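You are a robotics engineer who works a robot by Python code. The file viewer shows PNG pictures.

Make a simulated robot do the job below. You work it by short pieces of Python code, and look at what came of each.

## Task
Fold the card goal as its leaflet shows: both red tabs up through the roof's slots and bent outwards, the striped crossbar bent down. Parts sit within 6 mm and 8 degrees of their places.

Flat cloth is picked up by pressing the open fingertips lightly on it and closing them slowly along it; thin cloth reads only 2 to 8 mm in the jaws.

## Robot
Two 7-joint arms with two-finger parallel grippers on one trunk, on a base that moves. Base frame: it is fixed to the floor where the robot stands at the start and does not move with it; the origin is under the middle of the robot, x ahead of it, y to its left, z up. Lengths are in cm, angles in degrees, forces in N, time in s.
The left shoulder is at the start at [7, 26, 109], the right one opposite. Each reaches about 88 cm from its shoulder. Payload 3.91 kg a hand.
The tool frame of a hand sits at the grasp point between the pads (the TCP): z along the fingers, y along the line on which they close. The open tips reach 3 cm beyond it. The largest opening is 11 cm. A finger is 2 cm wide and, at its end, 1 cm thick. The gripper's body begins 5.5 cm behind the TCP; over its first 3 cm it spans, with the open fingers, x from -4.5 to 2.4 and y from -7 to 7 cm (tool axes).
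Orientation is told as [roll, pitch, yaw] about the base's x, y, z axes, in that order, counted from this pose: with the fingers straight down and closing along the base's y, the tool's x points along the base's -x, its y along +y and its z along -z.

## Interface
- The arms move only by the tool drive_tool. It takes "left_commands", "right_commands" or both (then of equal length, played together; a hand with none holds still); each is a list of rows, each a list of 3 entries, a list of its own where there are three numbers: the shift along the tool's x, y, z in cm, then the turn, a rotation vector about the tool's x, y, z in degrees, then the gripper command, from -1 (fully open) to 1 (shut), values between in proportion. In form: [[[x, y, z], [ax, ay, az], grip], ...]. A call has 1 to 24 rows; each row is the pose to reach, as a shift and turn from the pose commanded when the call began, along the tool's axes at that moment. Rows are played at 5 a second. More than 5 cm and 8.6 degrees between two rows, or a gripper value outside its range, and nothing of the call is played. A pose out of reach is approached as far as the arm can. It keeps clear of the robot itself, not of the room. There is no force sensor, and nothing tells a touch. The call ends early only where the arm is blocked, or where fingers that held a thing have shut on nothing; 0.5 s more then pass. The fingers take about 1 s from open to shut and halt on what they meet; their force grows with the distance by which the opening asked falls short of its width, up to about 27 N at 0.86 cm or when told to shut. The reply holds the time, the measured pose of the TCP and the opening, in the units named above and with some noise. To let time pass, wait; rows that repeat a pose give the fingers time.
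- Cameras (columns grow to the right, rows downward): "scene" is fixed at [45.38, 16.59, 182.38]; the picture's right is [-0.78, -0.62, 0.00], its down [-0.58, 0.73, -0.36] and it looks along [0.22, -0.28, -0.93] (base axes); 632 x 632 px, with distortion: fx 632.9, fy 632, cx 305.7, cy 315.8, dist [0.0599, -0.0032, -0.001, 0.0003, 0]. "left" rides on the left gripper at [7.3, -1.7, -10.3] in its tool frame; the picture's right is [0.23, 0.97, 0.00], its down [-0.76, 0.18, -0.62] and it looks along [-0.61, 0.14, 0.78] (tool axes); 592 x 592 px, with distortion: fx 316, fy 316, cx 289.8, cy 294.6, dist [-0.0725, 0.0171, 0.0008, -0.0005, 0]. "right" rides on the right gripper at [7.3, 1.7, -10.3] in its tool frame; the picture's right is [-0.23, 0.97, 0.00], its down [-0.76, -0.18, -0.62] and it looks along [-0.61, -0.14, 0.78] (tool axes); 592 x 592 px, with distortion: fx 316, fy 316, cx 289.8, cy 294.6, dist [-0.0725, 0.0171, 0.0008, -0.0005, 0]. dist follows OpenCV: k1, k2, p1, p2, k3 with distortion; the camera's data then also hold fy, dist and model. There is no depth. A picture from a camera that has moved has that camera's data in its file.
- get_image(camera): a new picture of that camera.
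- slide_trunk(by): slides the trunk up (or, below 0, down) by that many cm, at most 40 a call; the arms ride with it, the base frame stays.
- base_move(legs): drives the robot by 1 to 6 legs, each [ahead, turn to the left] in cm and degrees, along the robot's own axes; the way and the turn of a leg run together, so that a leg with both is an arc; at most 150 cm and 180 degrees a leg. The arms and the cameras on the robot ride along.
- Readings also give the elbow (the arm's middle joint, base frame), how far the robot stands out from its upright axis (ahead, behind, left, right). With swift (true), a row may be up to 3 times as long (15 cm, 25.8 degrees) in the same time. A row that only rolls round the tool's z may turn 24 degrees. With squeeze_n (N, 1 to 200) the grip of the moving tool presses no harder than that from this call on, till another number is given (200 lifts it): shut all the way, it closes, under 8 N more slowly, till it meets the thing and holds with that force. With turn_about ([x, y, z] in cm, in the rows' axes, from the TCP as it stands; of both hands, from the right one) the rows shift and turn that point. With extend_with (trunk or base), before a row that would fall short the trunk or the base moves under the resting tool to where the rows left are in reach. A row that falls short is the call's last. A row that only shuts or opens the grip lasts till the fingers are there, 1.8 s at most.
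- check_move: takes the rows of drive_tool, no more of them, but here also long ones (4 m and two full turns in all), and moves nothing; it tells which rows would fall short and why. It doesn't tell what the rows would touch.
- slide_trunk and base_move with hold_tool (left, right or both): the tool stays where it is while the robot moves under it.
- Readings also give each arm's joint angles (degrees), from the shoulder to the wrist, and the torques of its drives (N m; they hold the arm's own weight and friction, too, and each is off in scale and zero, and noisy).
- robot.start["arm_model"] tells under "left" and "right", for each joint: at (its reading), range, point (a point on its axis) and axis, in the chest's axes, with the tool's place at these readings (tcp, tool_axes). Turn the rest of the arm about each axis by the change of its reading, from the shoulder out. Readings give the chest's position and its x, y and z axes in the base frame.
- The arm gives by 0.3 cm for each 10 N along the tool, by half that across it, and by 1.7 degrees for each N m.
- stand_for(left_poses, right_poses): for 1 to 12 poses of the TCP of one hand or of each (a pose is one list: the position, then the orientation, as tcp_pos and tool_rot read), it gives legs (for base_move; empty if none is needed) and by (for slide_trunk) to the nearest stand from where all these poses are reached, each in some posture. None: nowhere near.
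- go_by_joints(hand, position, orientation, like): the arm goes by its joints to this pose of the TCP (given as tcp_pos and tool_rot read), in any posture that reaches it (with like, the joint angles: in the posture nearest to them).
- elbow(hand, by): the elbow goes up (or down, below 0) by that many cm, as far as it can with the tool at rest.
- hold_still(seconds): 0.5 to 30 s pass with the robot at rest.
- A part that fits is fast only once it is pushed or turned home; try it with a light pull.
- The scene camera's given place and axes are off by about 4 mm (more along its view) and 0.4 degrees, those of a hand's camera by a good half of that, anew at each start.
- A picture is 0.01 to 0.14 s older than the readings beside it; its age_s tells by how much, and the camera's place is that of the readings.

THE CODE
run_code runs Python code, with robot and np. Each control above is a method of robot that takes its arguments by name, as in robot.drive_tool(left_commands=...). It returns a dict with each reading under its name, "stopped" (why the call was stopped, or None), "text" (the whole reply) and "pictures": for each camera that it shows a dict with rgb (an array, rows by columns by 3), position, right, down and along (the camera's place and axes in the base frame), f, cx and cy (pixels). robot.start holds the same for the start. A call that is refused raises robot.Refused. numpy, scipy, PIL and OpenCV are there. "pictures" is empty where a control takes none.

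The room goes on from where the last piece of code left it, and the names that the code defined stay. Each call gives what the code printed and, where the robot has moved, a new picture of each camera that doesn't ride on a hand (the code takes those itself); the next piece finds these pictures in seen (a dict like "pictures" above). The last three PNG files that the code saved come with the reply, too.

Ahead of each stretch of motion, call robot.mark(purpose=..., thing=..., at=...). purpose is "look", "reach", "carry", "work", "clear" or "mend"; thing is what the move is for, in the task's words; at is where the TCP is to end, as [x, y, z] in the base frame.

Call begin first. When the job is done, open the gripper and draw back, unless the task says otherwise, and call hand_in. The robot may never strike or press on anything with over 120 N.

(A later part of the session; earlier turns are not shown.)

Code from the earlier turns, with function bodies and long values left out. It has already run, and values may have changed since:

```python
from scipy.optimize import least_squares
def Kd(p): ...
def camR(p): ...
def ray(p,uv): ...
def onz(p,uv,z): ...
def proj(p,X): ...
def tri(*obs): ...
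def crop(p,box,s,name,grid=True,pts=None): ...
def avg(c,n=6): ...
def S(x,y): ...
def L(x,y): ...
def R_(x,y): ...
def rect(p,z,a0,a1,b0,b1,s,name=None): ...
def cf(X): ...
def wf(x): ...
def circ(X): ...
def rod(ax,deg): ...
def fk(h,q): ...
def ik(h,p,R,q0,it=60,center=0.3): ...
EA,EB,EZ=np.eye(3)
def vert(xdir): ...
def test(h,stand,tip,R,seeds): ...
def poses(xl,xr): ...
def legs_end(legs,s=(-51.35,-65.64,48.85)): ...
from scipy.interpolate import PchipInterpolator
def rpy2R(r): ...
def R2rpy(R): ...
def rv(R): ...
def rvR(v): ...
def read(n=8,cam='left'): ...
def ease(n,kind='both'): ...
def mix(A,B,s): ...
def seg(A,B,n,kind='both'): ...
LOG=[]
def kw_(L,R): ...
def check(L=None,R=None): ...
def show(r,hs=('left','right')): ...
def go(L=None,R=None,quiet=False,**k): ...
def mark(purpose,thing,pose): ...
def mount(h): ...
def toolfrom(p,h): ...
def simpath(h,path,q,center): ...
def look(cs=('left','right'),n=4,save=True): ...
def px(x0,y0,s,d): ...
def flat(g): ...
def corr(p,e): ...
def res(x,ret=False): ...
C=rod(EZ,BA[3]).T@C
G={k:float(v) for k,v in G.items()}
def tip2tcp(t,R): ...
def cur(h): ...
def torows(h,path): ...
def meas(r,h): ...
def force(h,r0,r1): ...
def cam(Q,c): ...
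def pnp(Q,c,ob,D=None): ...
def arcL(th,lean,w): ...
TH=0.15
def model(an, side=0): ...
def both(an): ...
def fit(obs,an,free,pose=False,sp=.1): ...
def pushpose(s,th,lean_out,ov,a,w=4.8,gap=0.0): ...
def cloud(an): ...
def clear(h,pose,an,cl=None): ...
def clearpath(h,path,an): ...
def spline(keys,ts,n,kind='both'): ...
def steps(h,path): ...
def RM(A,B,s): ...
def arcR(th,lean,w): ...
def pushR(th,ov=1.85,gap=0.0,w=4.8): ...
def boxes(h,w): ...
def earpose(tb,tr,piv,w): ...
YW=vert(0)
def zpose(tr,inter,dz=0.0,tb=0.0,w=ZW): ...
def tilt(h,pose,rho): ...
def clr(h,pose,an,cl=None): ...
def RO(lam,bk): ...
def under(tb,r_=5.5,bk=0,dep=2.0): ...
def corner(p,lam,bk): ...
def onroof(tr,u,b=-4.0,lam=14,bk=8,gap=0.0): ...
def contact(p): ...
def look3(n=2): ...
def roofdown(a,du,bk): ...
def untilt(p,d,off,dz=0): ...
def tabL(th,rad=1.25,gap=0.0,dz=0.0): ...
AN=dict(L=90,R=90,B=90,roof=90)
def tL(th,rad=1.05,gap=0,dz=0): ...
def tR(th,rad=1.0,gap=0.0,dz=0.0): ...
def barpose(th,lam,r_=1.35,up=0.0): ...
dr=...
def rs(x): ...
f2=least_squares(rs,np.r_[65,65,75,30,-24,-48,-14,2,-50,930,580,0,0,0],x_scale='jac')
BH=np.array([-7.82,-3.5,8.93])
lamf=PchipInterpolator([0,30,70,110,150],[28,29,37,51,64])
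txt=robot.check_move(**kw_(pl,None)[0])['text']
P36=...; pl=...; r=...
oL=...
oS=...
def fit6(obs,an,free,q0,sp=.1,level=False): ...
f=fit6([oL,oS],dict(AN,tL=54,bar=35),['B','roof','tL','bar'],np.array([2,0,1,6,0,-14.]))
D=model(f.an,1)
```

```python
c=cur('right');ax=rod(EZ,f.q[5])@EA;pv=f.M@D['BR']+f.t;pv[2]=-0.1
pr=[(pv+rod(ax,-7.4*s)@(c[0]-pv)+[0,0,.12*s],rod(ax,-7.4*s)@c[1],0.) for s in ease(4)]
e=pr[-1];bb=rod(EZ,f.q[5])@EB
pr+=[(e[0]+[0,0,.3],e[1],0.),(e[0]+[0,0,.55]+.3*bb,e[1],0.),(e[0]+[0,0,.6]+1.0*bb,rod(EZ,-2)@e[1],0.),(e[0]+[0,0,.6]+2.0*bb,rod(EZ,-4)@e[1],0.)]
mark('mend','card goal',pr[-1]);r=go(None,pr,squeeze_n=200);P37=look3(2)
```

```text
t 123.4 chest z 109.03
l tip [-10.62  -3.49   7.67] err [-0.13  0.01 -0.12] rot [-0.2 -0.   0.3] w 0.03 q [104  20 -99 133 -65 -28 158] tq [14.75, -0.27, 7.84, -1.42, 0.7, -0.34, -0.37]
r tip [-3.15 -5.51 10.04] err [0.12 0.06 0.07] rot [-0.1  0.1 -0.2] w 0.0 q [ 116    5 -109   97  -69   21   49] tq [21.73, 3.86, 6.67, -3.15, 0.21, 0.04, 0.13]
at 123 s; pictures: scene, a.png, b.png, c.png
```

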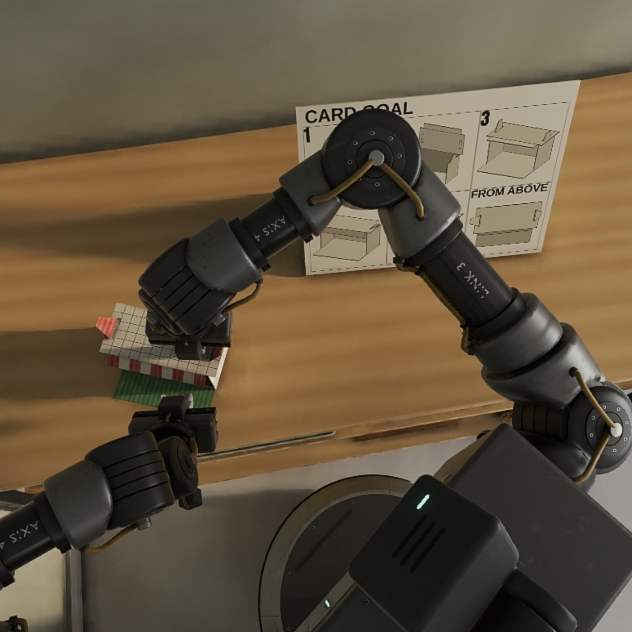

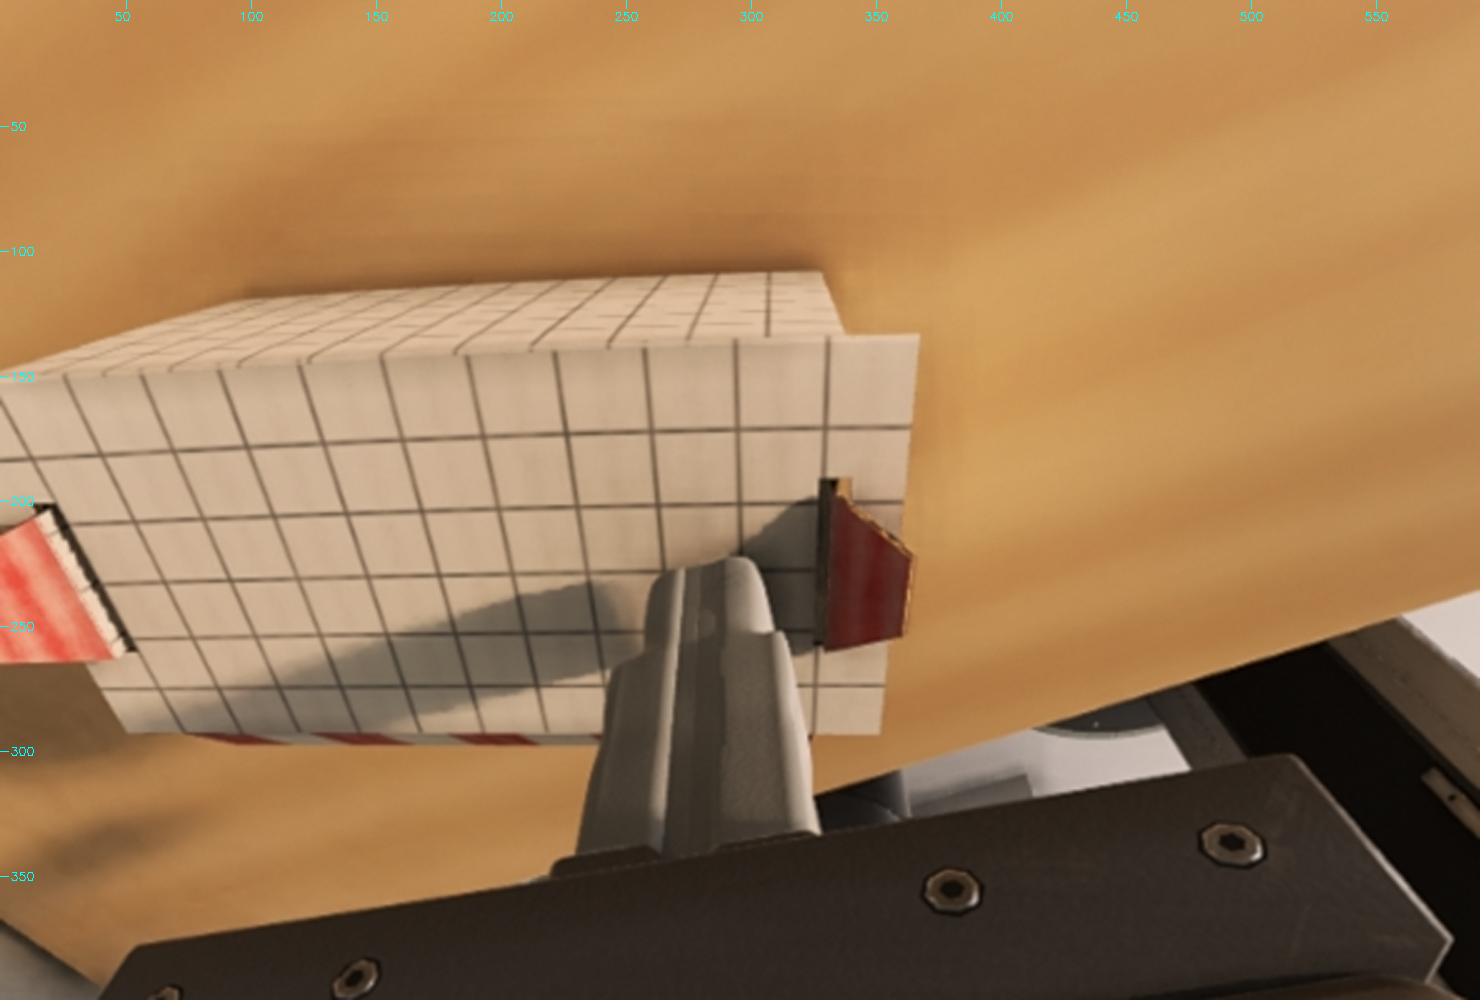

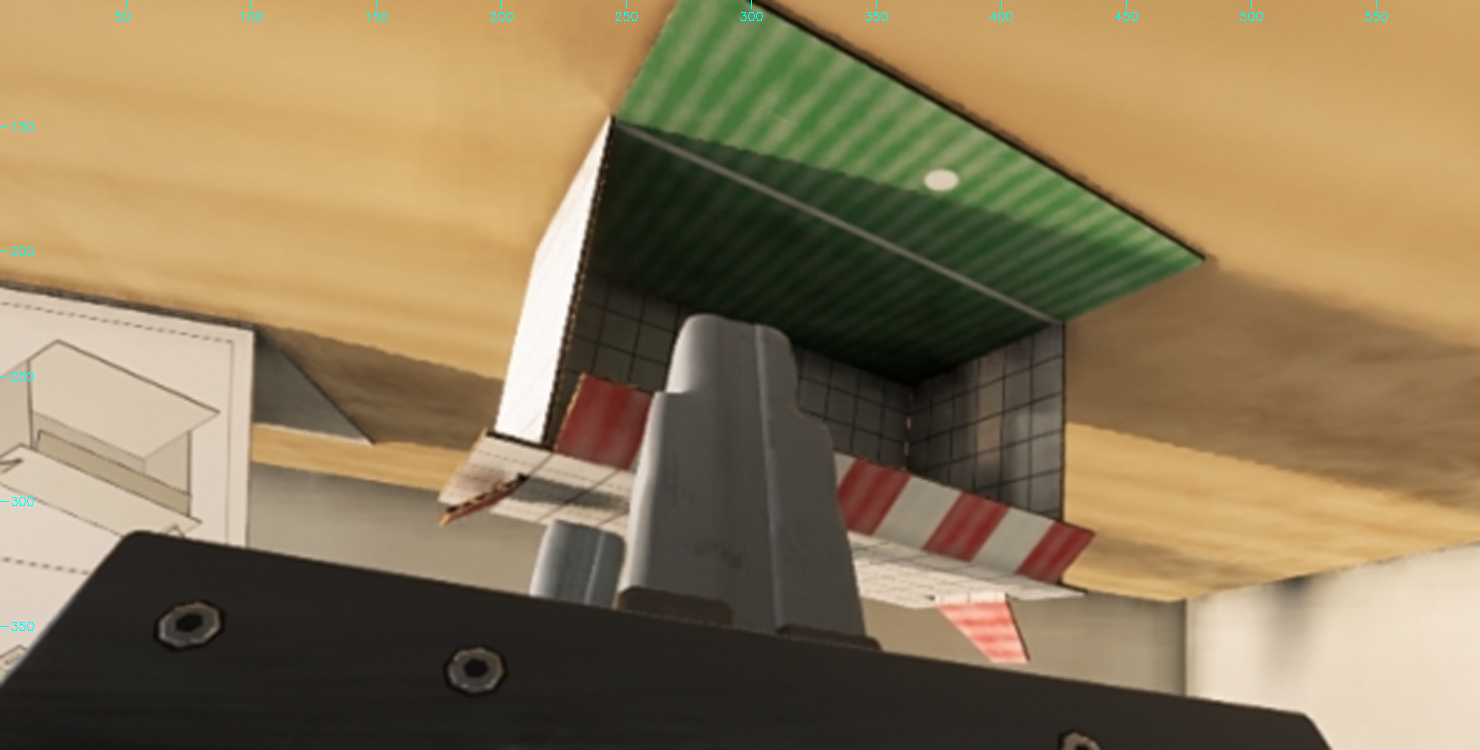

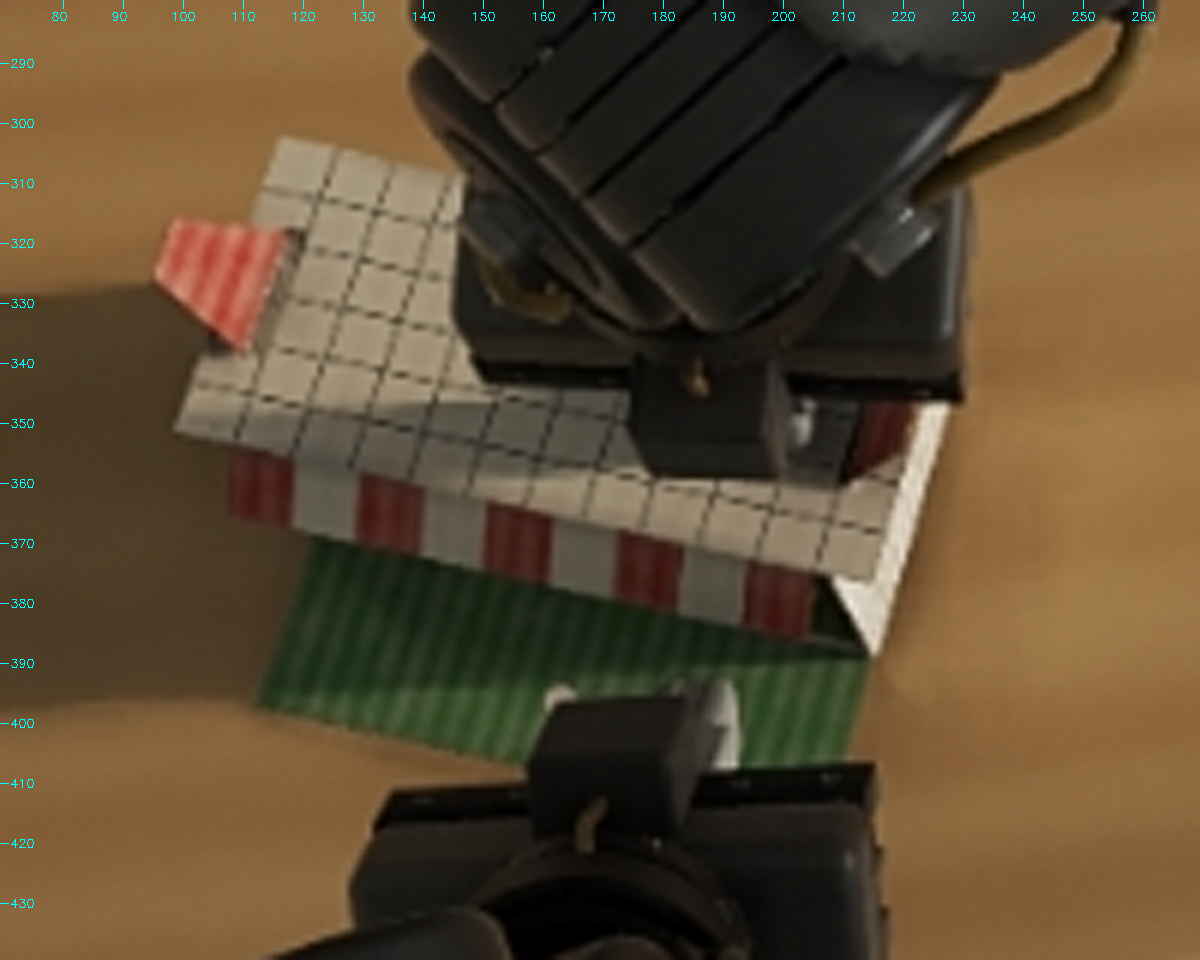

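```python
import inspect, time
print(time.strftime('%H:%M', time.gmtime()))
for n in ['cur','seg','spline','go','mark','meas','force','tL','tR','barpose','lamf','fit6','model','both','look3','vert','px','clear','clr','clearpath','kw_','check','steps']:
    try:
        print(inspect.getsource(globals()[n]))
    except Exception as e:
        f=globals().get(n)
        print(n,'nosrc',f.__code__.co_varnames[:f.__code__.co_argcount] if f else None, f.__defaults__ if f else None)
P38=look3(38)
print(cur('left'),cur('right'))
print(BH)
```

```text
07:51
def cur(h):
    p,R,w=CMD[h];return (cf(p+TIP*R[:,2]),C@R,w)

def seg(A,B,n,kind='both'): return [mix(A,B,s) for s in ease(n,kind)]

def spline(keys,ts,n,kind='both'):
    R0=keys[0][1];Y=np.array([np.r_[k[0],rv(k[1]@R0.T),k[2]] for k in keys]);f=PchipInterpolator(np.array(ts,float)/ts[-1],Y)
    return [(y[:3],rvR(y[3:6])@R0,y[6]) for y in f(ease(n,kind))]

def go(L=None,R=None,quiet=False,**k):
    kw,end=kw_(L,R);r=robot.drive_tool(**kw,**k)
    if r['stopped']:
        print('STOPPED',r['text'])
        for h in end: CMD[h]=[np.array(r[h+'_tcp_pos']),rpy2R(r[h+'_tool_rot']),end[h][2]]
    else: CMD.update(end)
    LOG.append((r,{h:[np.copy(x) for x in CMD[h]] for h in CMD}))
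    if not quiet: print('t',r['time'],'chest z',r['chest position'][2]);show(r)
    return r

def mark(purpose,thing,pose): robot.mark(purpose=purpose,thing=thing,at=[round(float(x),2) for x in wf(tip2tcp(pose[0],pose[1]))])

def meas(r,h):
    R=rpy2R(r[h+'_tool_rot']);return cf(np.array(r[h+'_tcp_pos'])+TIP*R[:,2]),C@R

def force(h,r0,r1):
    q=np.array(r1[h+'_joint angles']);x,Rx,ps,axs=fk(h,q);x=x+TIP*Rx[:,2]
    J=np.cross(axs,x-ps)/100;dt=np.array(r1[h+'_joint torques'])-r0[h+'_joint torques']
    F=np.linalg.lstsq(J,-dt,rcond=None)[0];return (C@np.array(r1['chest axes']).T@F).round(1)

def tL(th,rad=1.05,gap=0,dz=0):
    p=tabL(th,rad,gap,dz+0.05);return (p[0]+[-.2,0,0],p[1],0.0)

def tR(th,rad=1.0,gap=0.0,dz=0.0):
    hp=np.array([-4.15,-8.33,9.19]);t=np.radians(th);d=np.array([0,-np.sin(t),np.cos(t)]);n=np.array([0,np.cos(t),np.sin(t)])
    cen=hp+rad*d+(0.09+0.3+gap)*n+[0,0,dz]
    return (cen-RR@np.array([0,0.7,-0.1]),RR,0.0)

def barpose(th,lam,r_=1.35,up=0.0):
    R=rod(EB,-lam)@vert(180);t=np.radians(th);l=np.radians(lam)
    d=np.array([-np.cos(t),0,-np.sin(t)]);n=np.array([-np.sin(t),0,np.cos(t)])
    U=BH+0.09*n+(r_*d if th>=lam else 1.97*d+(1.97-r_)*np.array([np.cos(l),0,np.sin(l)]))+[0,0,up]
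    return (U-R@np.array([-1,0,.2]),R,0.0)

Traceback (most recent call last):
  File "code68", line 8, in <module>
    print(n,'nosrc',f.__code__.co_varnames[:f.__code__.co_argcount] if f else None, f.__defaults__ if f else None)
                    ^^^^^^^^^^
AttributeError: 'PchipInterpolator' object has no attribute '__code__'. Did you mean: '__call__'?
at 123 s; pictures: none, as the robot has not moved
```

```python
print(lamf.x, lamf(lamf.x))
P38=look3(38)
print(cur('left'),cur('right'))
print(BH)
```

```text
[  0.  30.  70. 110. 150.] [28. 29. 37. 51. 64.]
(array([-10.486,  -3.5  ,   7.792]), array([[-0.799,  0.   ,  0.602],
       [ 0.   ,  1.   ,  0.   ],
       [-0.602,  0.   , -0.799]]), 0.0) (array([-3.277, -5.573,  9.966]), array([[ 0.997, -0.074,  0.021],
       [-0.075, -0.996,  0.049],
       [ 0.017, -0.05 , -0.999]]), 0.0)
[-7.82 -3.5   8.93]
at 123 s; pictures: a.png, b.png, c.png
```

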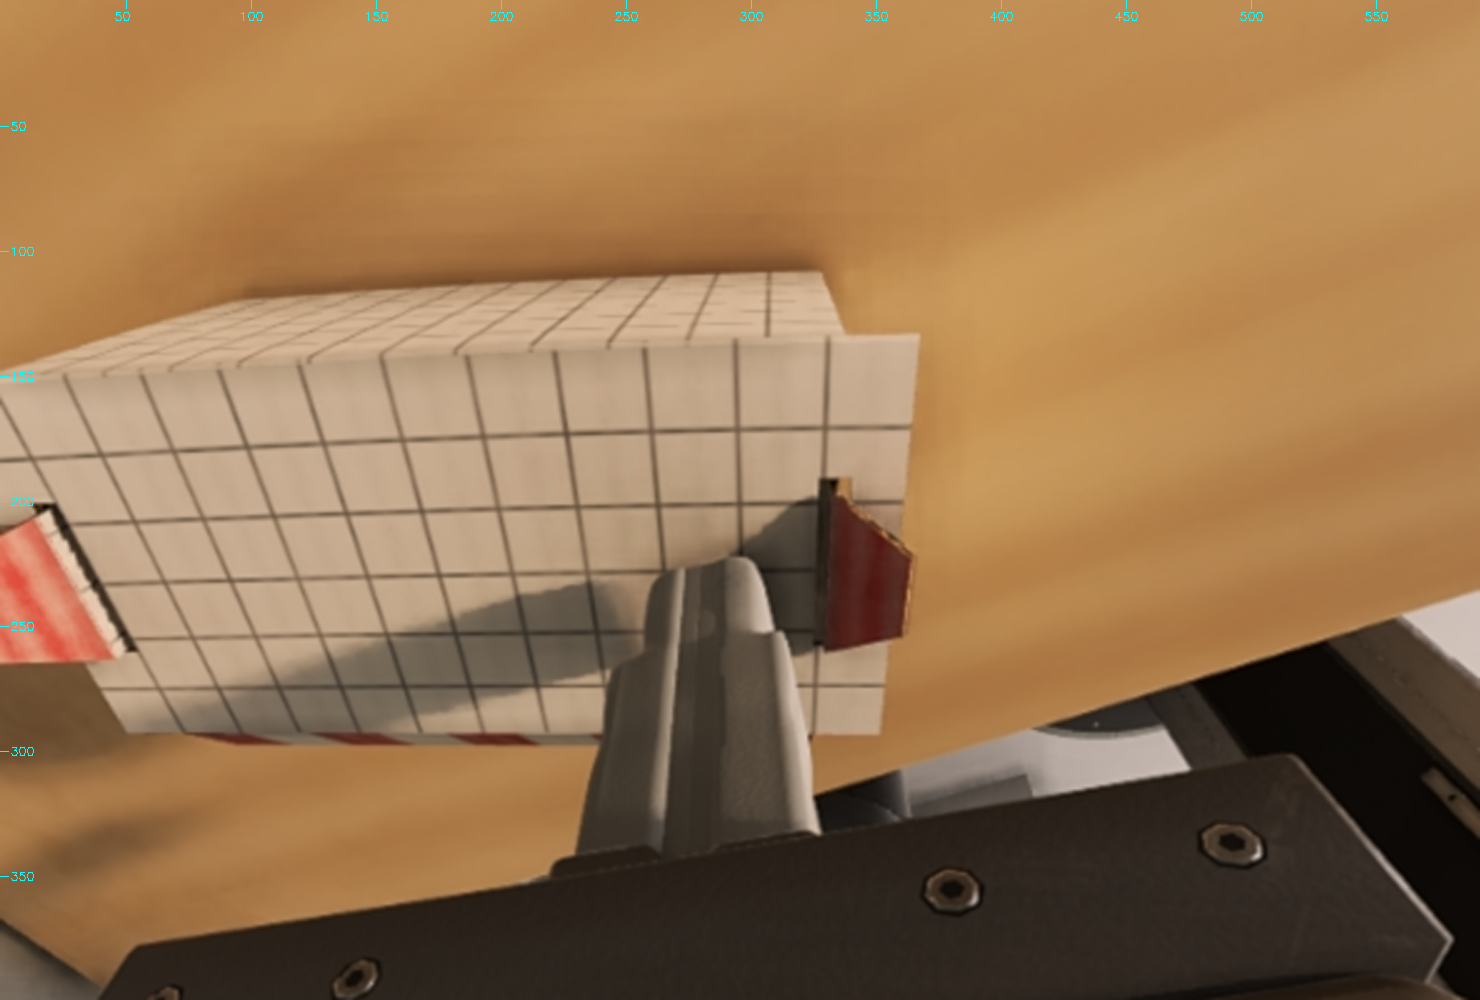

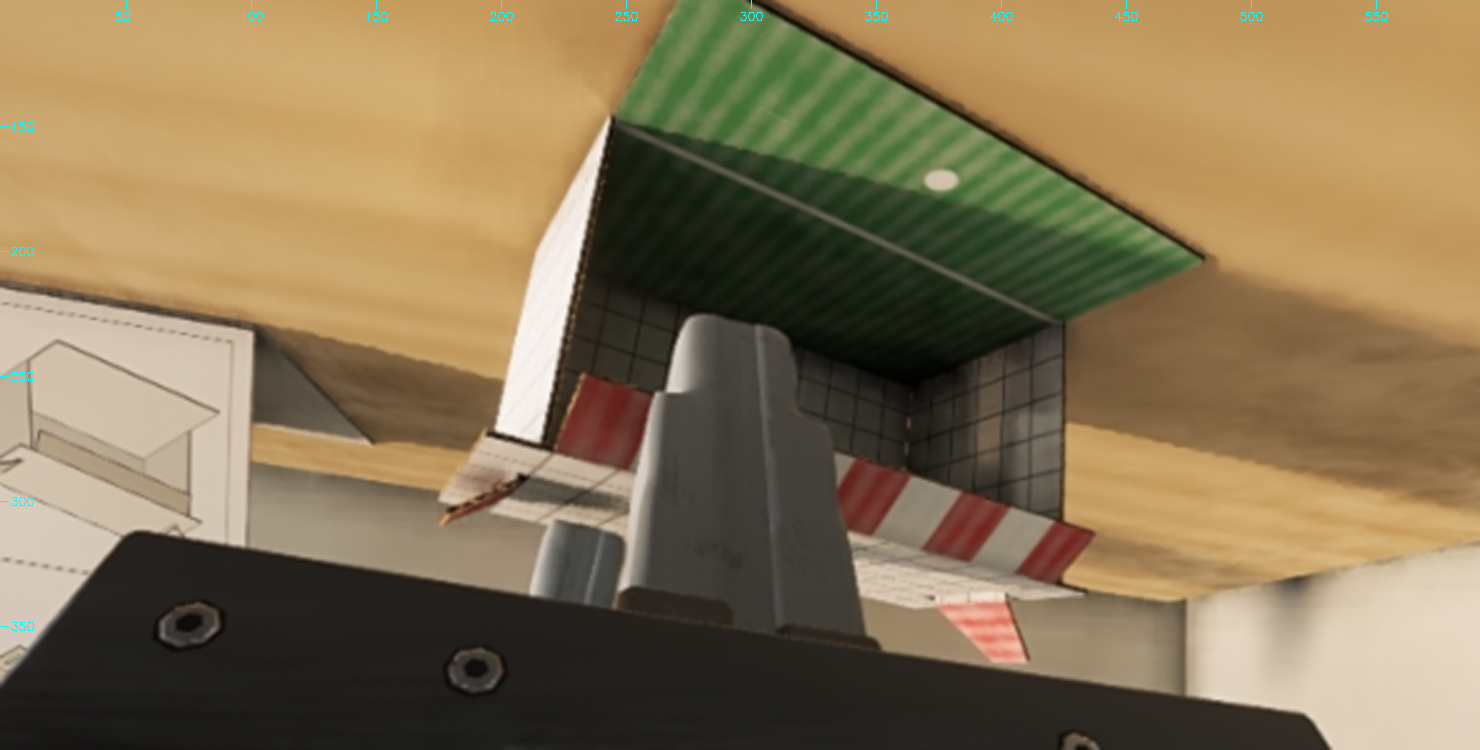

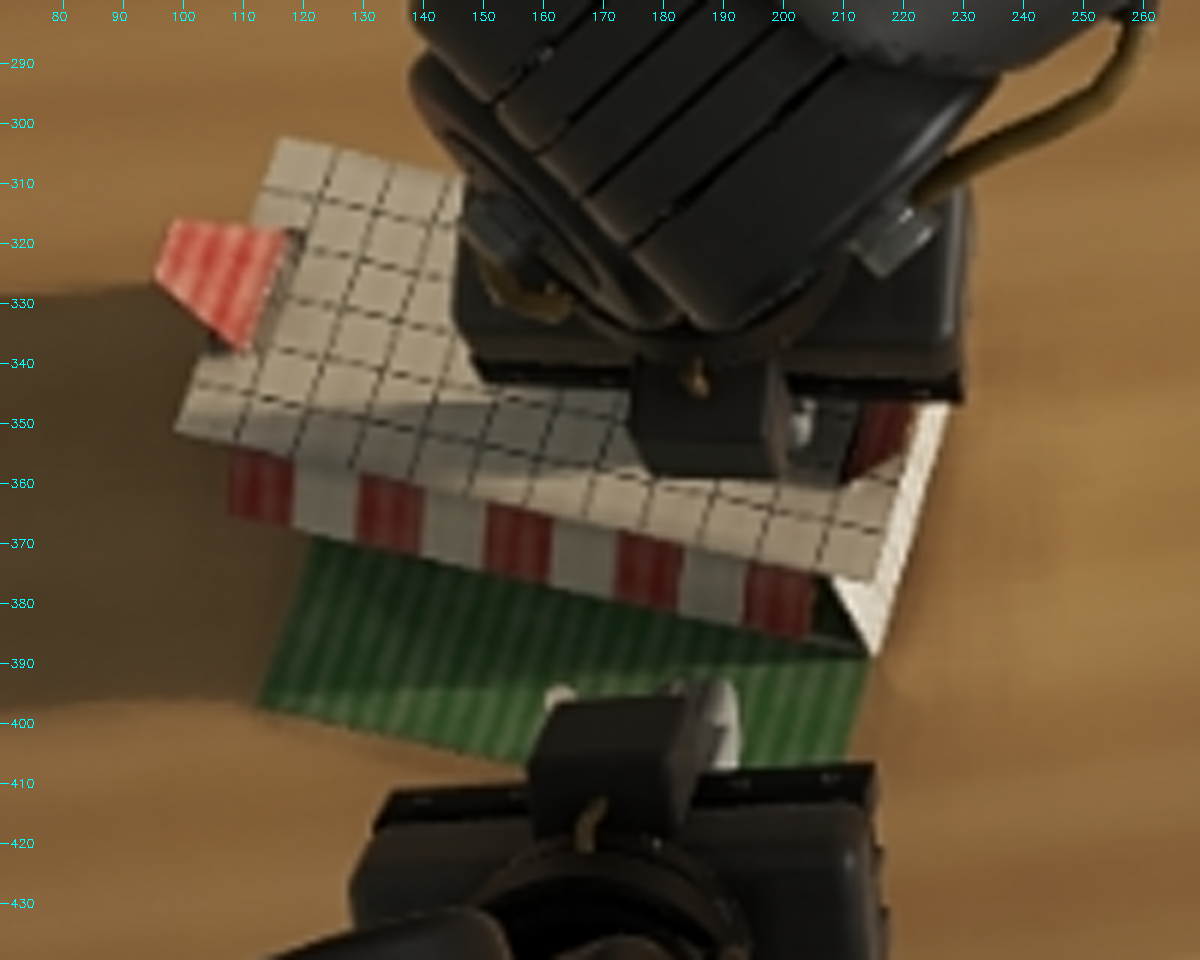

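```python
print(G,TH)
print(list(both(AN).keys()))
oL=px(0,100,2.5,{'dot':(941,180),'FL':(1206,260),'lineL':(1064,322),'lineR':(615,120),"roofRf'":(485,435),"roofLf'":(1086,594),"barRf'":(584,374),"barLf'":(1095,533),"barLn'":(1059,585),"barRn'":(555,452),'LTtf':(1027,662),'LTtb':(986,660)})
oR=px(0,0,2.5,{"roofRn'":(920,335),"roofRf'":(880,733),"roofLf'":(127,732),'RTb':(834,491),'RTf':(825,651),'RTtb':(910,556),'RTtf':(903,636)})
oS=px(70,280,6,{"roofLn'":(281,136),"roofLf'":(174,430),"roofRf'":(872,581),"barLf'":(228,514),"barRf'":(808,640),'FL':(256,706),'LTtb':(175,222),'LTtf':(155,273)})
f=fit6([(P38,'left',oL),(P38,'right',oR),(P38,'scene',oS)],dict(AN,bar=46,tL=54,tR=54),['L','R','B','roof','bar','tL','tR'],[2.65,-1.3,0,0,0,-15.7],level=True)
f2=fit6([(P38,'left',oL),(P38,'right',oR)],dict(AN,bar=46,tL=54,tR=54),['B','roof','bar','tL','tR'],[2.65,-1.3,0,0,0,-15.7],level=True)
```

```text
{'fa': 12.900452763233774, 'w': 7.955890703226328, 'wf': 7.930717551180518, 'wb': 0.12446499740163205, 'H': 8.857000134779911, 'nk': 9.242579253892874, 'tc': 3.991562901116449, 'th': 1.6820373891290392, 'lt': 2.7618305472810136, 'lh': 0.7872943971420251, 'rt': 1.6663295060954666, 'rh': 0.8543451836393933, 'B': 8.879980526115364, 'rd': 8.350510173728694, 'rw': 9.166624849098545, 'bl': 1.9726811175801728, 'bw': 7.648748750278921, 's0': 2.487063288443324, 's1': 5.998489622527728, 'si': 7.629479569887696, 'so': 8.126212201077164, 'da': 10.976194589306505, 'bk': 8.022979099885735} 0.15
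['dot', 'FL', 'BL', 'lineL', 'LWf', 'LWb', 'LTf', 'LTb', 'LTtf', 'LTtb', 'roofLn', 'roofLf', 'backL', 'barLn', 'barLf', 'sL1', 'sL2', 'sL3', 'sL4', 'FR', 'BR', 'lineR', 'RWf', 'RWb', 'RTf', 'RTb', 'RTtf', 'RTtb', 'roofRn', 'roofRf', 'backR', 'barRn', 'barRf', 'sR1', 'sR2', 'sR3', 'sR4', 'LWf0', 'RWf0', 'LWb0', 'RWb0', "dot'", "FL'", "BL'", "lineL'", "LWf'", "LWb'", "LTf'", "LTb'", "LTtf'", "LTtb'", "roofLn'", "roofLf'", "backL'", "barLn'", "barLf'", "sL1'", "sL2'", "sL3'", "sL4'", "FR'", "BR'", "lineR'", "RWf'", "RWb'", "RTf'", "RTb'", "RTtf'", "RTtb'", "roofRn'", "roofRf'", "backR'", "barRn'", "barRf'", "sR1'", "sR2'", "sR3'", "sR4'", "LWf0'", "RWf0'", "LWb0'", "RWb0'"]
{'L': (89.5, 0.3), 'R': (90.4, 0.2), 'B': (88.3, 0.2), 'roof': (91.3, 0.3), 'bar': (44.9, 1.2), 'tL': (52.5, 1.5), 'tR': (55.1, 1.9)} pose [  2.64  -1.25   0.02   0.01   0.02 -15.52] rms 1.09 cam shift [array([-0.1 ,  0.1 , -0.14]), array([0.3 , 0.04, 0.04]), array([-0.01, -0.01, -0.01])]
{'B': (88.4, 0.2), 'roof': (91.3, 0.3), 'bar': (45.5, 1.5), 'tL': (53.2, 1.3), 'tR': (53.0, 1.7)} pose [  2.53  -1.33   0.01   0.     0.01 -15.61] rms 1.16 cam shift [array([-0.18,  0.04, -0.17]), array([ 0.18, -0.05,  0.05])]
at 123 s; pictures: none, as the robot has not moved
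```

```python
GM=rod(EZ,-15.55);Gt=np.array([2.6,-1.28,0]);AN2=dict(L=90,R=90,B=88.3,roof=91.4,bar=45,tL=53,tR=53)
Dm=model(AN2,.5);print(Dm['barLn'],Dm['roofLn'],Dm['LTf'])
CO={'left':np.array([.33,-.1,.1]),'right':np.array([-.15,-.12,0])}
def gp(h,p): return (GM@np.array(p[0],float)+Gt+CO[h],GM@p[1],p[2])
def ig(h,p): return (GM.T@(np.array(p[0],float)-Gt-CO[h]),GM.T@p[1],p[2])
print('left in goal',ig('left',cur('left'))[0],'right',ig('right',cur('right'))[0])
for h in ('left','right'):
    print(h,[j['range'] for j in robot.start['arm_model'][h]['joints']] if 'joints' in robot.start['arm_model'][h] else robot.start['arm_model'][h])
show(LOG[-1][0])
BH=np.array([-8.09,-1.0,8.84])
for b in (-3,0):
  BH[1]=b
  for th,lam in ((45,38),(110,51),(150,64),(160,73),(168,81)):
    p=gp('left',barpose(th,lam));print(b,th,lam,p[0].round(2));check([p])
```

```text
[-8.087  7.649  8.845] [0.263 9.167 8.801] [-5.674  7.956  9.168]
left in goal [-12.357  -5.639   7.692] right [-4.399 -5.555  9.966]
left {'at': array([ 135.05,   21.87, -122.9 ,   83.07,  -83.65,   42.19,  141.25]), 'range': array([[ -66.,  170.],
       [ -23.,  147.],
       [-147.,  147.],
       [   2.,  144.],
       [ -84.,   84.],
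       [-115.,  115.],
       [-172.,  172.]]), 'point': array([[ 6.98, 18.77,  0.01],
       [ 6.98, 26.01,  0.01],
       [14.42, 30.24,  7.47],
       [33.66, 37.69, 24.37],
       [51.24, 22.22, 24.55],
       [55.3 , 25.48, 18.81],
       [55.3 , 25.48, 13.31]]), 'axis': array([[ 0.   , -1.   , -0.   ],
       [-0.708,  0.   ,  0.706],
       [-0.656, -0.373, -0.657],
       [ 0.451,  0.504, -0.736],
       [-0.578, -0.464, -0.672],
       [-0.626,  0.78 , -0.   ],
       [-0.   ,  0.   ,  1.   ]]), 'slides': [False, False, False, False, False, False, False], 'tcp': array([55.3 , 25.48, -0.19]), 'tool_axes': array([[-1.,  0., -0.],
       [ 0.,  1., -0.],
       [ 0., -0., -1.]])}
right {'at': array([ 139.87,   15.61,  -90.19,  110.73,  -83.65,   49.46, -172.02]), 'range': array([[ -66.,  170.],
       [ -23.,  147.],
       [-147.,  147.],
       [   2.,  144.],
       [ -84.,   84.],
       [-115.,  115.],
       [-172.,  172.]]), 'point': array([[  6.98, -18.78,   0.01],
       [  6.98, -26.02,   0.01],
       [ 14.03, -29.08,   8.37],
       [ 31.01, -33.21,  28.51],
       [ 31.72,  -9.82,  29.24],
       [ 37.56,  -8.99,  24.21],
       [ 37.57,  -8.98,  18.71]]), 'axis': array([[ 0.   , -1.   , -0.   ],
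       [ 0.765,  0.   , -0.644],
       [ 0.621, -0.269,  0.737],
       [-0.764,  0.003,  0.645],
       [ 0.643,  0.089,  0.761],
       [-0.139,  0.99 ,  0.002],
       [ 0.001,  0.002, -1.   ]]), 'slides': [False, False, False, False, False, False, False], 'tcp': array([37.59, -8.96,  5.21]), 'tool_axes': array([[-1.   , -0.001, -0.001],
       [-0.001,  1.   ,  0.002],
       [ 0.001,  0.002, -1.   ]])}
l tip [-10.62  -3.49   7.67] err [-0.13  0.01 -0.12] rot [-0.2 -0.   0.3] w 0.03 q [104  20 -99 133 -65 -28 158] tq [14.75, -0.27, 7.84, -1.42, 0.7, -0.34, -0.37]
r tip [-3.15 -5.51 10.04] err [0.12 0.06 0.07] rot [-0.1  0.1 -0.2] w 0.0 q [ 116    5 -109   97  -69   21   49] tq [21.73, 3.86, 6.67, -3.15, 0.21, 0.04, 0.13]
-3 45 38 [-7.53 -1.58  7.59]
every row is in reach
-3 110 51 [-6.06 -1.99  6.99]
every row is in reach
-3 150 64 [-5.18 -2.24  7.38]
every row is in reach
-3 160 73 [-4.94 -2.3   7.5 ]
every row is in reach
-3 168 81 [-4.75 -2.36  7.61]
every row is in reach
0 45 38 [-6.72  1.31  7.59]
every row is in reach
0 110 51 [-5.26  0.9   6.99]
every row is in reach
0 150 64 [-4.38  0.65  7.38]
every row is in reach
0 160 73 [-4.14  0.59  7.5 ]
every row is in reach
0 168 81 [-3.95  0.53  7.61]
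every row is in reach
at 123 s; pictures: scene
```

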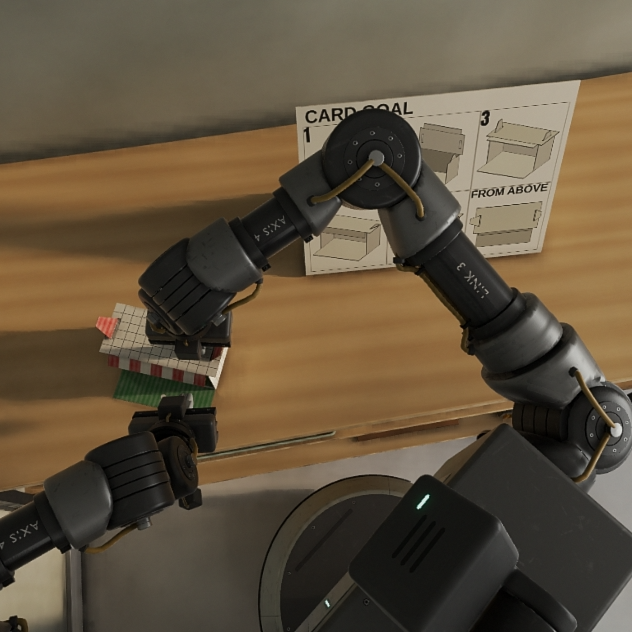

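```python
def hcloud(h,pose):
    t,R,w=pose;o=tip2tcp(np.array(t)-CO[h],R);out={}
    for b,(lo,hi) in boxes(h,w).items():
        g=np.stack(np.meshgrid(*[np.linspace(l,u,max(2,int((u-l)/.5)+1)) for l,u in zip(lo,hi)]),-1).reshape(-1,3)
        out[b]=o+g@R.T
    return out
def gcl(an): return {k:X@GM.T+Gt for k,X in cloud(an).items()}
def cl2(h,pose,cl): return clr(h,(np.array(pose[0])-CO[h],pose[1],pose[2]),None,cl)
BH=np.array([-8.09,-0.5,8.84])
Rh=gp('right',((-5.3,0,9.9),YW,9.0));Rp=gp('right',((-5.3,0,8.8),YW,9.0))
pR=spline([cur('right'),gp('right',((-5.2,-0.6,10.1),YW,8.6)),gp('right',((-5.3,0,9.5),YW,9.0)),Rp],[0,1,1.45,2.0],11)
p=barpose(45,40);Lpre=gp('left',(p[0]+[-.75,0,.35],p[1],0.0))
pL=seg(cur('left'),Lpre,11)
cl=gcl(AN2)
print(steps('left',pL),steps('right',pR))
print([cl2('left',p,cl)[0] for p in pL]);print([cl2('right',p,cl)[0] for p in pR])
print([cl2('left',a,hcloud('right',b))[0] for a,b in zip(pL,pR)])
lam2=PchipInterpolator([45,80,115,150,165],[40,45,56,68,76])
for th in (45,60,80,100,120,135,150,160):
    p=gp('left',barpose(th,float(lam2(th))));print(th,cl2('left',p,hcloud('right',Rp))[0],[x for x in cl2('left',p,gcl(dict(AN2,bar=th))) if x[2]!='tip-'][:3],min(X[:,2].min() for X in hcloud('left',p).values()).round(1))
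check(pL,pR)
```

```text
(np.float64(1.8), np.float64(0.7)) (np.float64(2.8), np.float64(1.1))
[(1.78, 'bar', 'tip-'), (1.68, 'bar', 'tip-'), (1.57, 'bar', 'tip-'), (1.46, 'bar', 'tip-'), (1.34, 'bar', 'tip-'), (1.23, 'bar', 'tip-'), (1.13, 'bar', 'tip-'), (1.05, 'bar', 'tip-'), (0.97, 'bar', 'tip-'), (0.9, 'bar', 'tip-'), (0.86, 'bar', 'tip+')]
[(0.9, 'roof', 'tip+'), (0.93, 'roof', 'tip+'), (0.98, 'roof', 'tip+'), (1.03, 'roof', 'tip+'), (1.06, 'roof', 'tip+'), (1.0, 'roof', 'tip+'), (0.64, 'roof', 'tip+'), (0.34, 'roof', 'tip+'), (0.1, 'roof', 'tip+'), (-0.09, 'roof', 'tip+'), (-0.23, 'roof', 'tip+')]
[(4.61, 'side', 'side'), (4.48, 'side', 'side'), (4.24, 'side', 'side'), (3.96, 'side', 'side'), (3.71, 'side', 'side'), (3.51, 'side', 'side'), (3.27, 'side', 'side'), (3.1, 'side', 'side'), (2.99, 'side', 'side'), (2.9, 'side', 'side'), (2.84, 'side', 'side')]
45 (2.13, 'side', 'side') [(0.09, 'bar', 'tip+'), (1.36, 'roof', 'tip+'), (2.57, 'bar', 'fin+')] 6.7
60 (2.17, 'side', 'side') [(0.12, 'bar', 'tip+'), (1.31, 'roof', 'tip+'), (2.44, 'bar', 'fin+')] 6.4
80 (2.41, 'side', 'side') [(0.14, 'bar', 'tip+'), (1.16, 'roof', 'tip+'), (2.11, 'bar', 'fin+')] 6.1
100 (2.94, 'side', 'side') [(0.15, 'bar', 'tip+'), (0.96, 'roof', 'tip+'), (1.78, 'bar', 'fin+')] 5.9
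120 (3.37, 'tip+', 'tip-') [(0.13, 'bar', 'tip+'), (0.71, 'roof', 'tip+'), (1.5, 'bar', 'fin+')] 4.5
135 (3.23, 'tip+', 'tip-') [(0.12, 'bar', 'tip+'), (0.49, 'roof', 'tip+'), (1.32, 'bar', 'fin+')] 3.3
150 (3.12, 'tip+', 'tip-') [(0.1, 'bar', 'tip+'), (0.28, 'roof', 'tip+'), (1.2, 'bar', 'fin+')] 2.0
160 (3.07, 'tip+', 'tip-') [(0.1, 'bar', 'tip+'), (0.17, 'roof', 'tip+'), (1.16, 'bar', 'fin+')] 0.8
every row is in reach
at 123 s; pictures: scene
```

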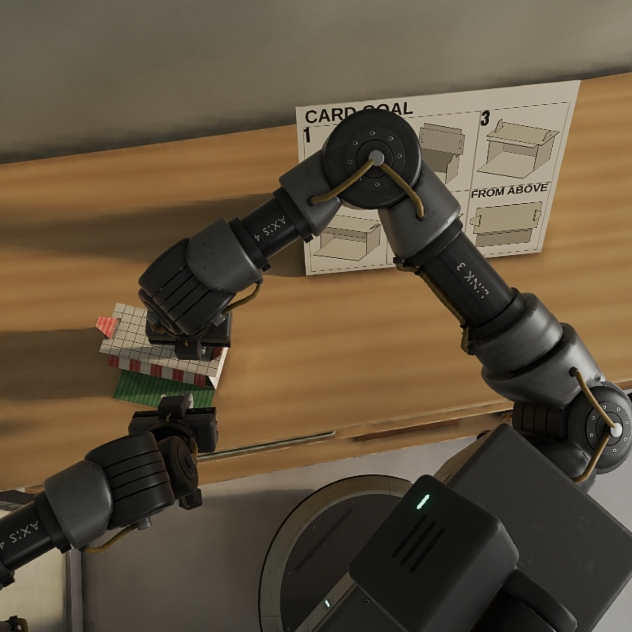

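```python
r0=LOG[-1][0]
mark('reach','roof and striped crossbar',Rp)
r1=go(pL,pR)
print(force('right',r0,r1))
P39=look3(3)
```

```text
t 126.1 chest z 109.07
l tip [-7.67  0.9   7.88] err [-0.11 -0.12 -0.03] rot [0.3 0.1 0.2] w 0.03 q [ 96  32 -94 121 -52 -16 117] tq [15.38, -0.6, 9.18, -1.24, 1.43, 0.09, -0.24]
r tip [-2.74  0.15  9.24] err [-0.08  0.13  0.44] rot [-0.1 -0.1  0.1] w 8.83 q [ 114   -6 -114   76  -70   30   49] tq [18.91, 4.98, 3.28, -2.83, 0.2, -0.27, 0.22]
[-4.3  0.2  7.5]
at 126 s; pictures: scene, a.png, b.png, c.png
```

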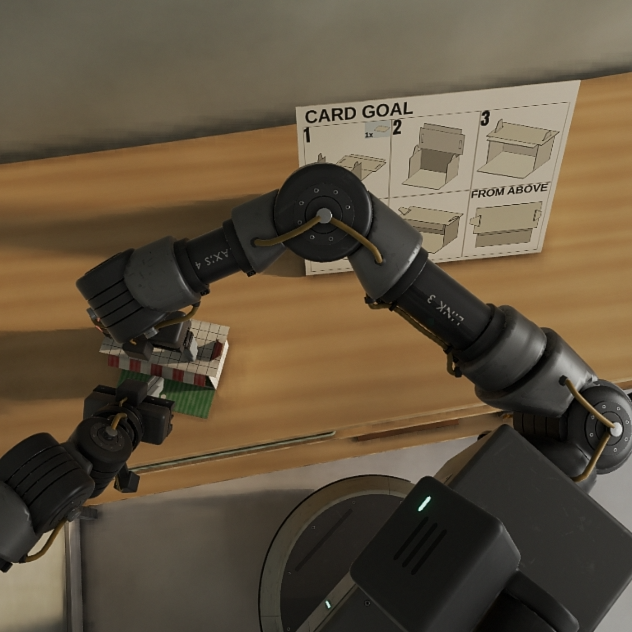

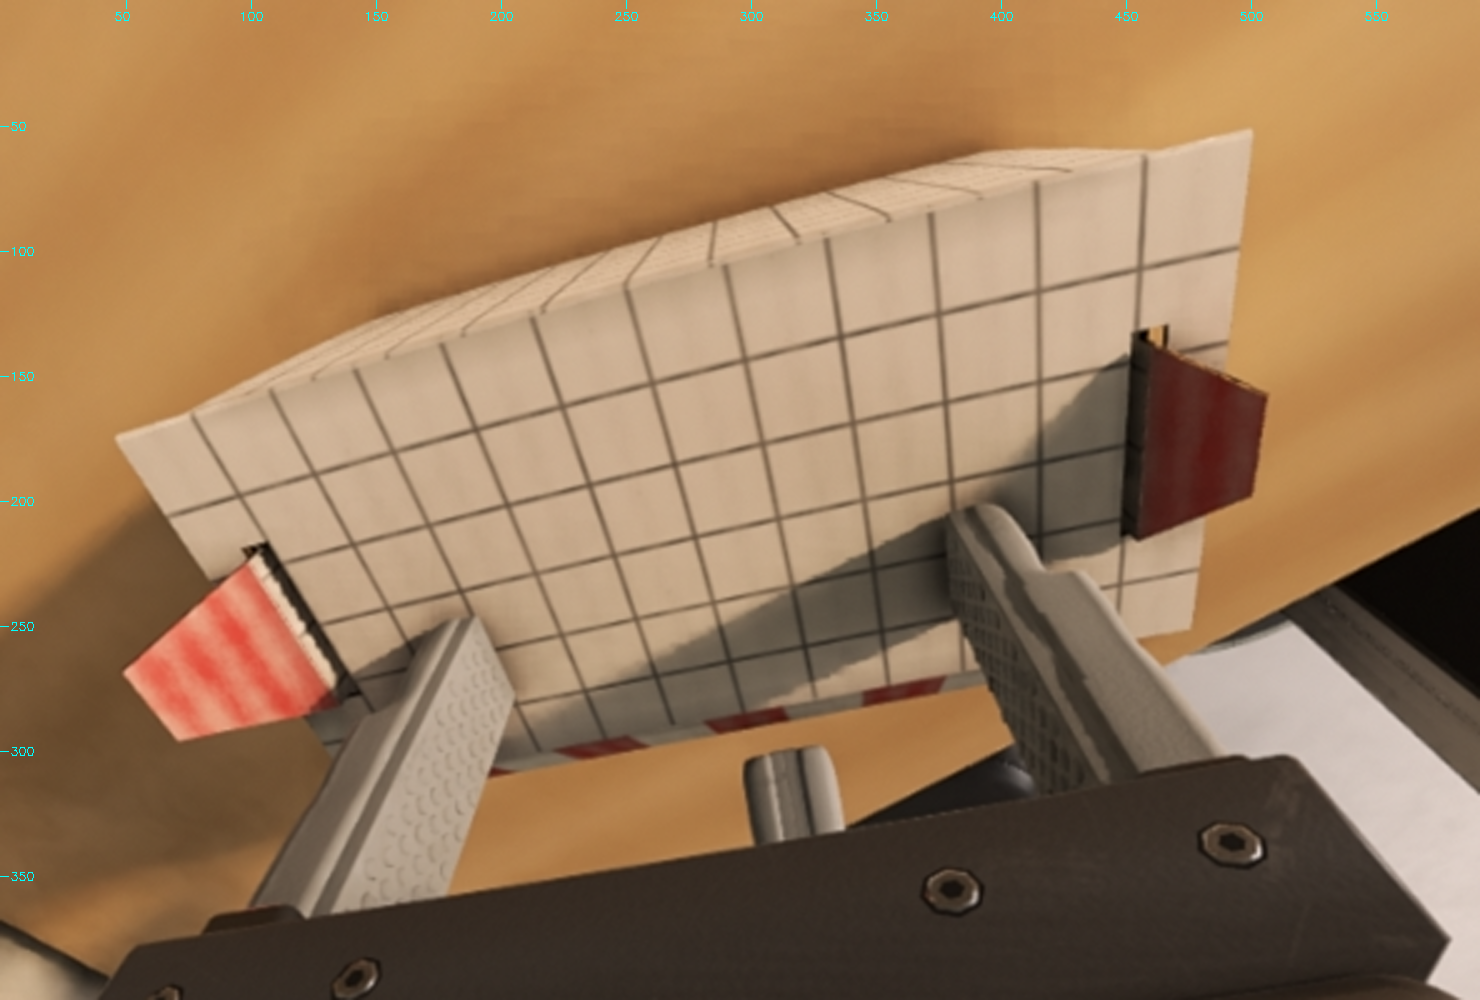

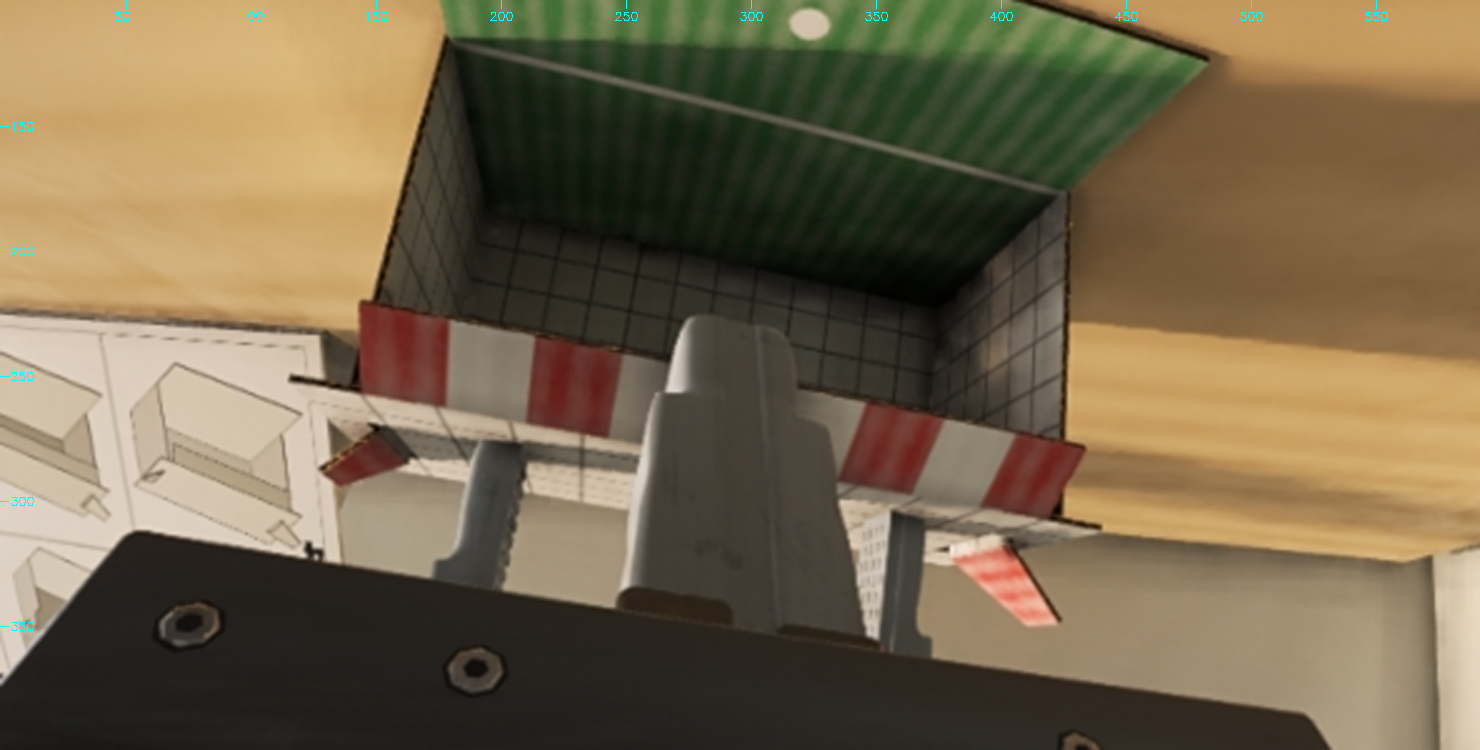

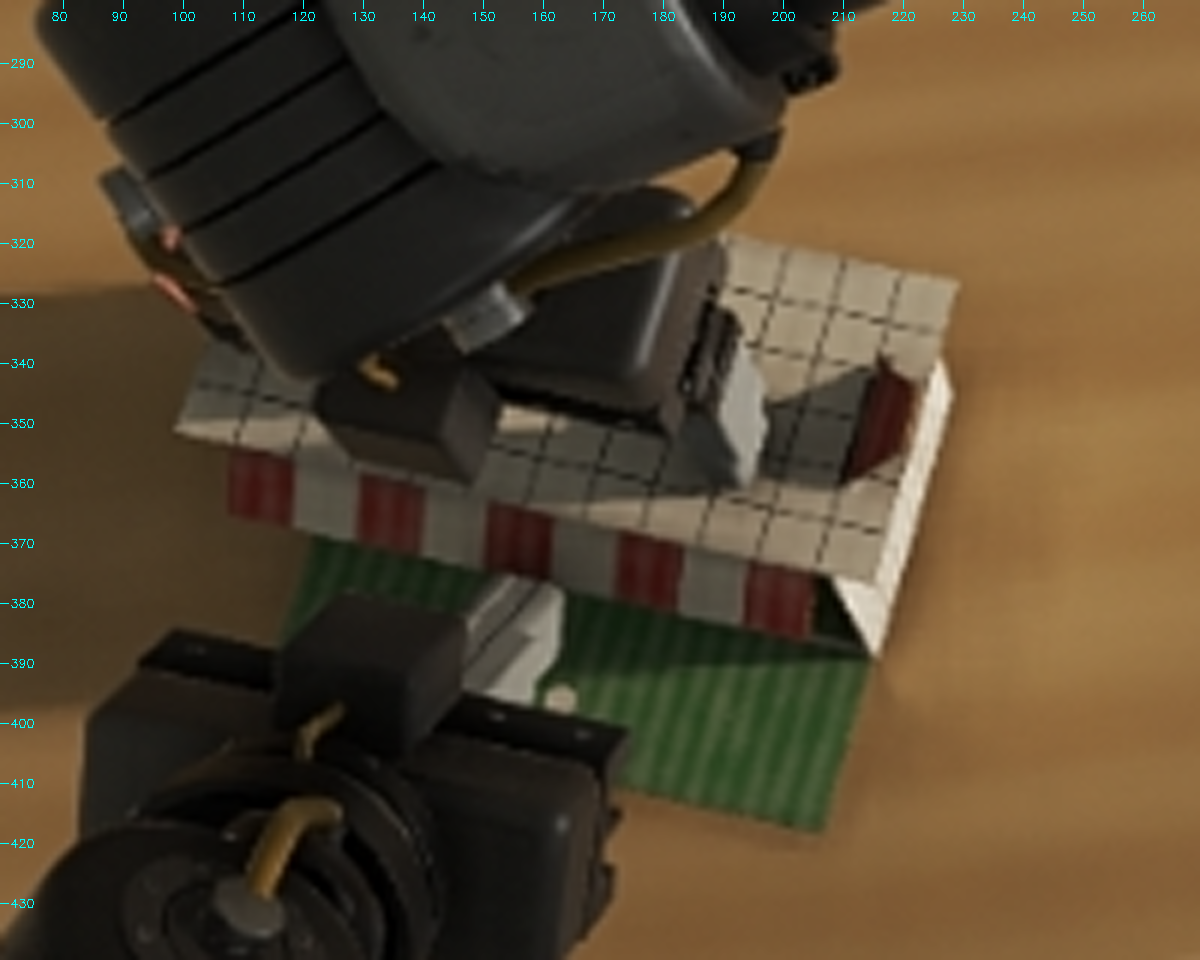

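```python
oL=px(0,100,2.5,{'dot':(809,24),'FL':(1210,61),'lineL':(1068,193),'lineR':(450,40),"roofRf'":(290,381),"roofLf'":(1101,531),"barRf'":(360,302),"barLf'":(1086,448),"barLn'":(1056,519),"barRn'":(359,392),'LTtf':(1057,625),'LTtb':(1027,625)})
oR=px(0,0,2.5,{"roofRn'":(1252,131),"roofRf'":(1191,628),"roofLn'":(116,438),'RTb':(1151,340),'RTf':(1139,541),'RTtb':(1267,395),'RTtf':(1252,496),'LTtb':(124,673),'LTtf':(179,741),'LTb':(251,566)})
f=fit6([(P39,'left',oL),(P39,'right',oR)],AN2,['B','roof','bar','tL','tR'],[2.6,-1.3,0,0,0,-15.6],level=True)
f=fit6([(P39,'left',oL)],AN2,['bar'],[2.6,-1.3,0,0,0,-15.6],sp=.001)
Hh=f.M@np.array([-8.087,-.5,8.845])+f.t;print('hinge seen (meas frame)',Hh,'planned cmd',GM@BH+Gt+CO['left'])
```

```text
{'B': (88.6, 0.1), 'roof': (91.4, 0.3), 'bar': (44.8, 1.5), 'tL': (54.4, 0.8), 'tR': (54.2, 2.6)} pose [  2.55  -1.18   0.01   0.01   0.01 -15.4 ] rms 1.55 cam shift [array([-0.16,  0.  , -0.09]), array([ 0.18, -0.02, -0.11])]
{'bar': (44.7, 1.3)} pose [  2.79  -1.1    0.1    0.22  -0.15 -14.98] rms 1.29 cam shift [array([-0., -0., -0.])]
hinge seen (meas frame) [-5.185  0.482  8.918] planned cmd [-4.998  0.307  8.94 ]
at 126 s; pictures: none, as the robot has not moved
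```

```python
BH=np.array([-8.17,-0.5,8.84])
ths=[45,65,85,105,125,140,150]
keys=[cur('left')]+[gp('left',barpose(t,float(lam2(t)))) for t in ths]
pL=spline(keys,[20]+np.array(ths).tolist() and np.array([20]+ths)-20,14)
print(steps('left',pL))
mark('work','striped crossbar',pL[-1])
r2=go(pL)
print(force('left',r1,r2),force('right',r1,r2))
P40=look3(1)
```

```text
(np.float64(3.8), np.float64(0.3))
t 129.3 chest z 109.02
l tip [-4.84  0.15  7.02] err [-0.31 -0.03 -0.32] rot [ 0.1  0.2 -0.2] w 0.03 q [ 71  42 -88 122 -15 -26  81] tq [15.77, 0.11, 11.3, 1.88, 3.55, 0.66, -0.32]
r tip [-2.5   0.06  9.28] err [0.16 0.04 0.48] rot [-0.1 -0.4 -0.2] w 8.83 q [ 114   -6 -114   76  -70   30   49] tq [17.68, 2.55, 4.31, -2.78, 0.86, 0.5, 0.04]
[ 8.6  0.9 -6.7] [ 3.7 -2.1  2.1]
at 129 s; pictures: scene, a.png, b.png, c.png
```

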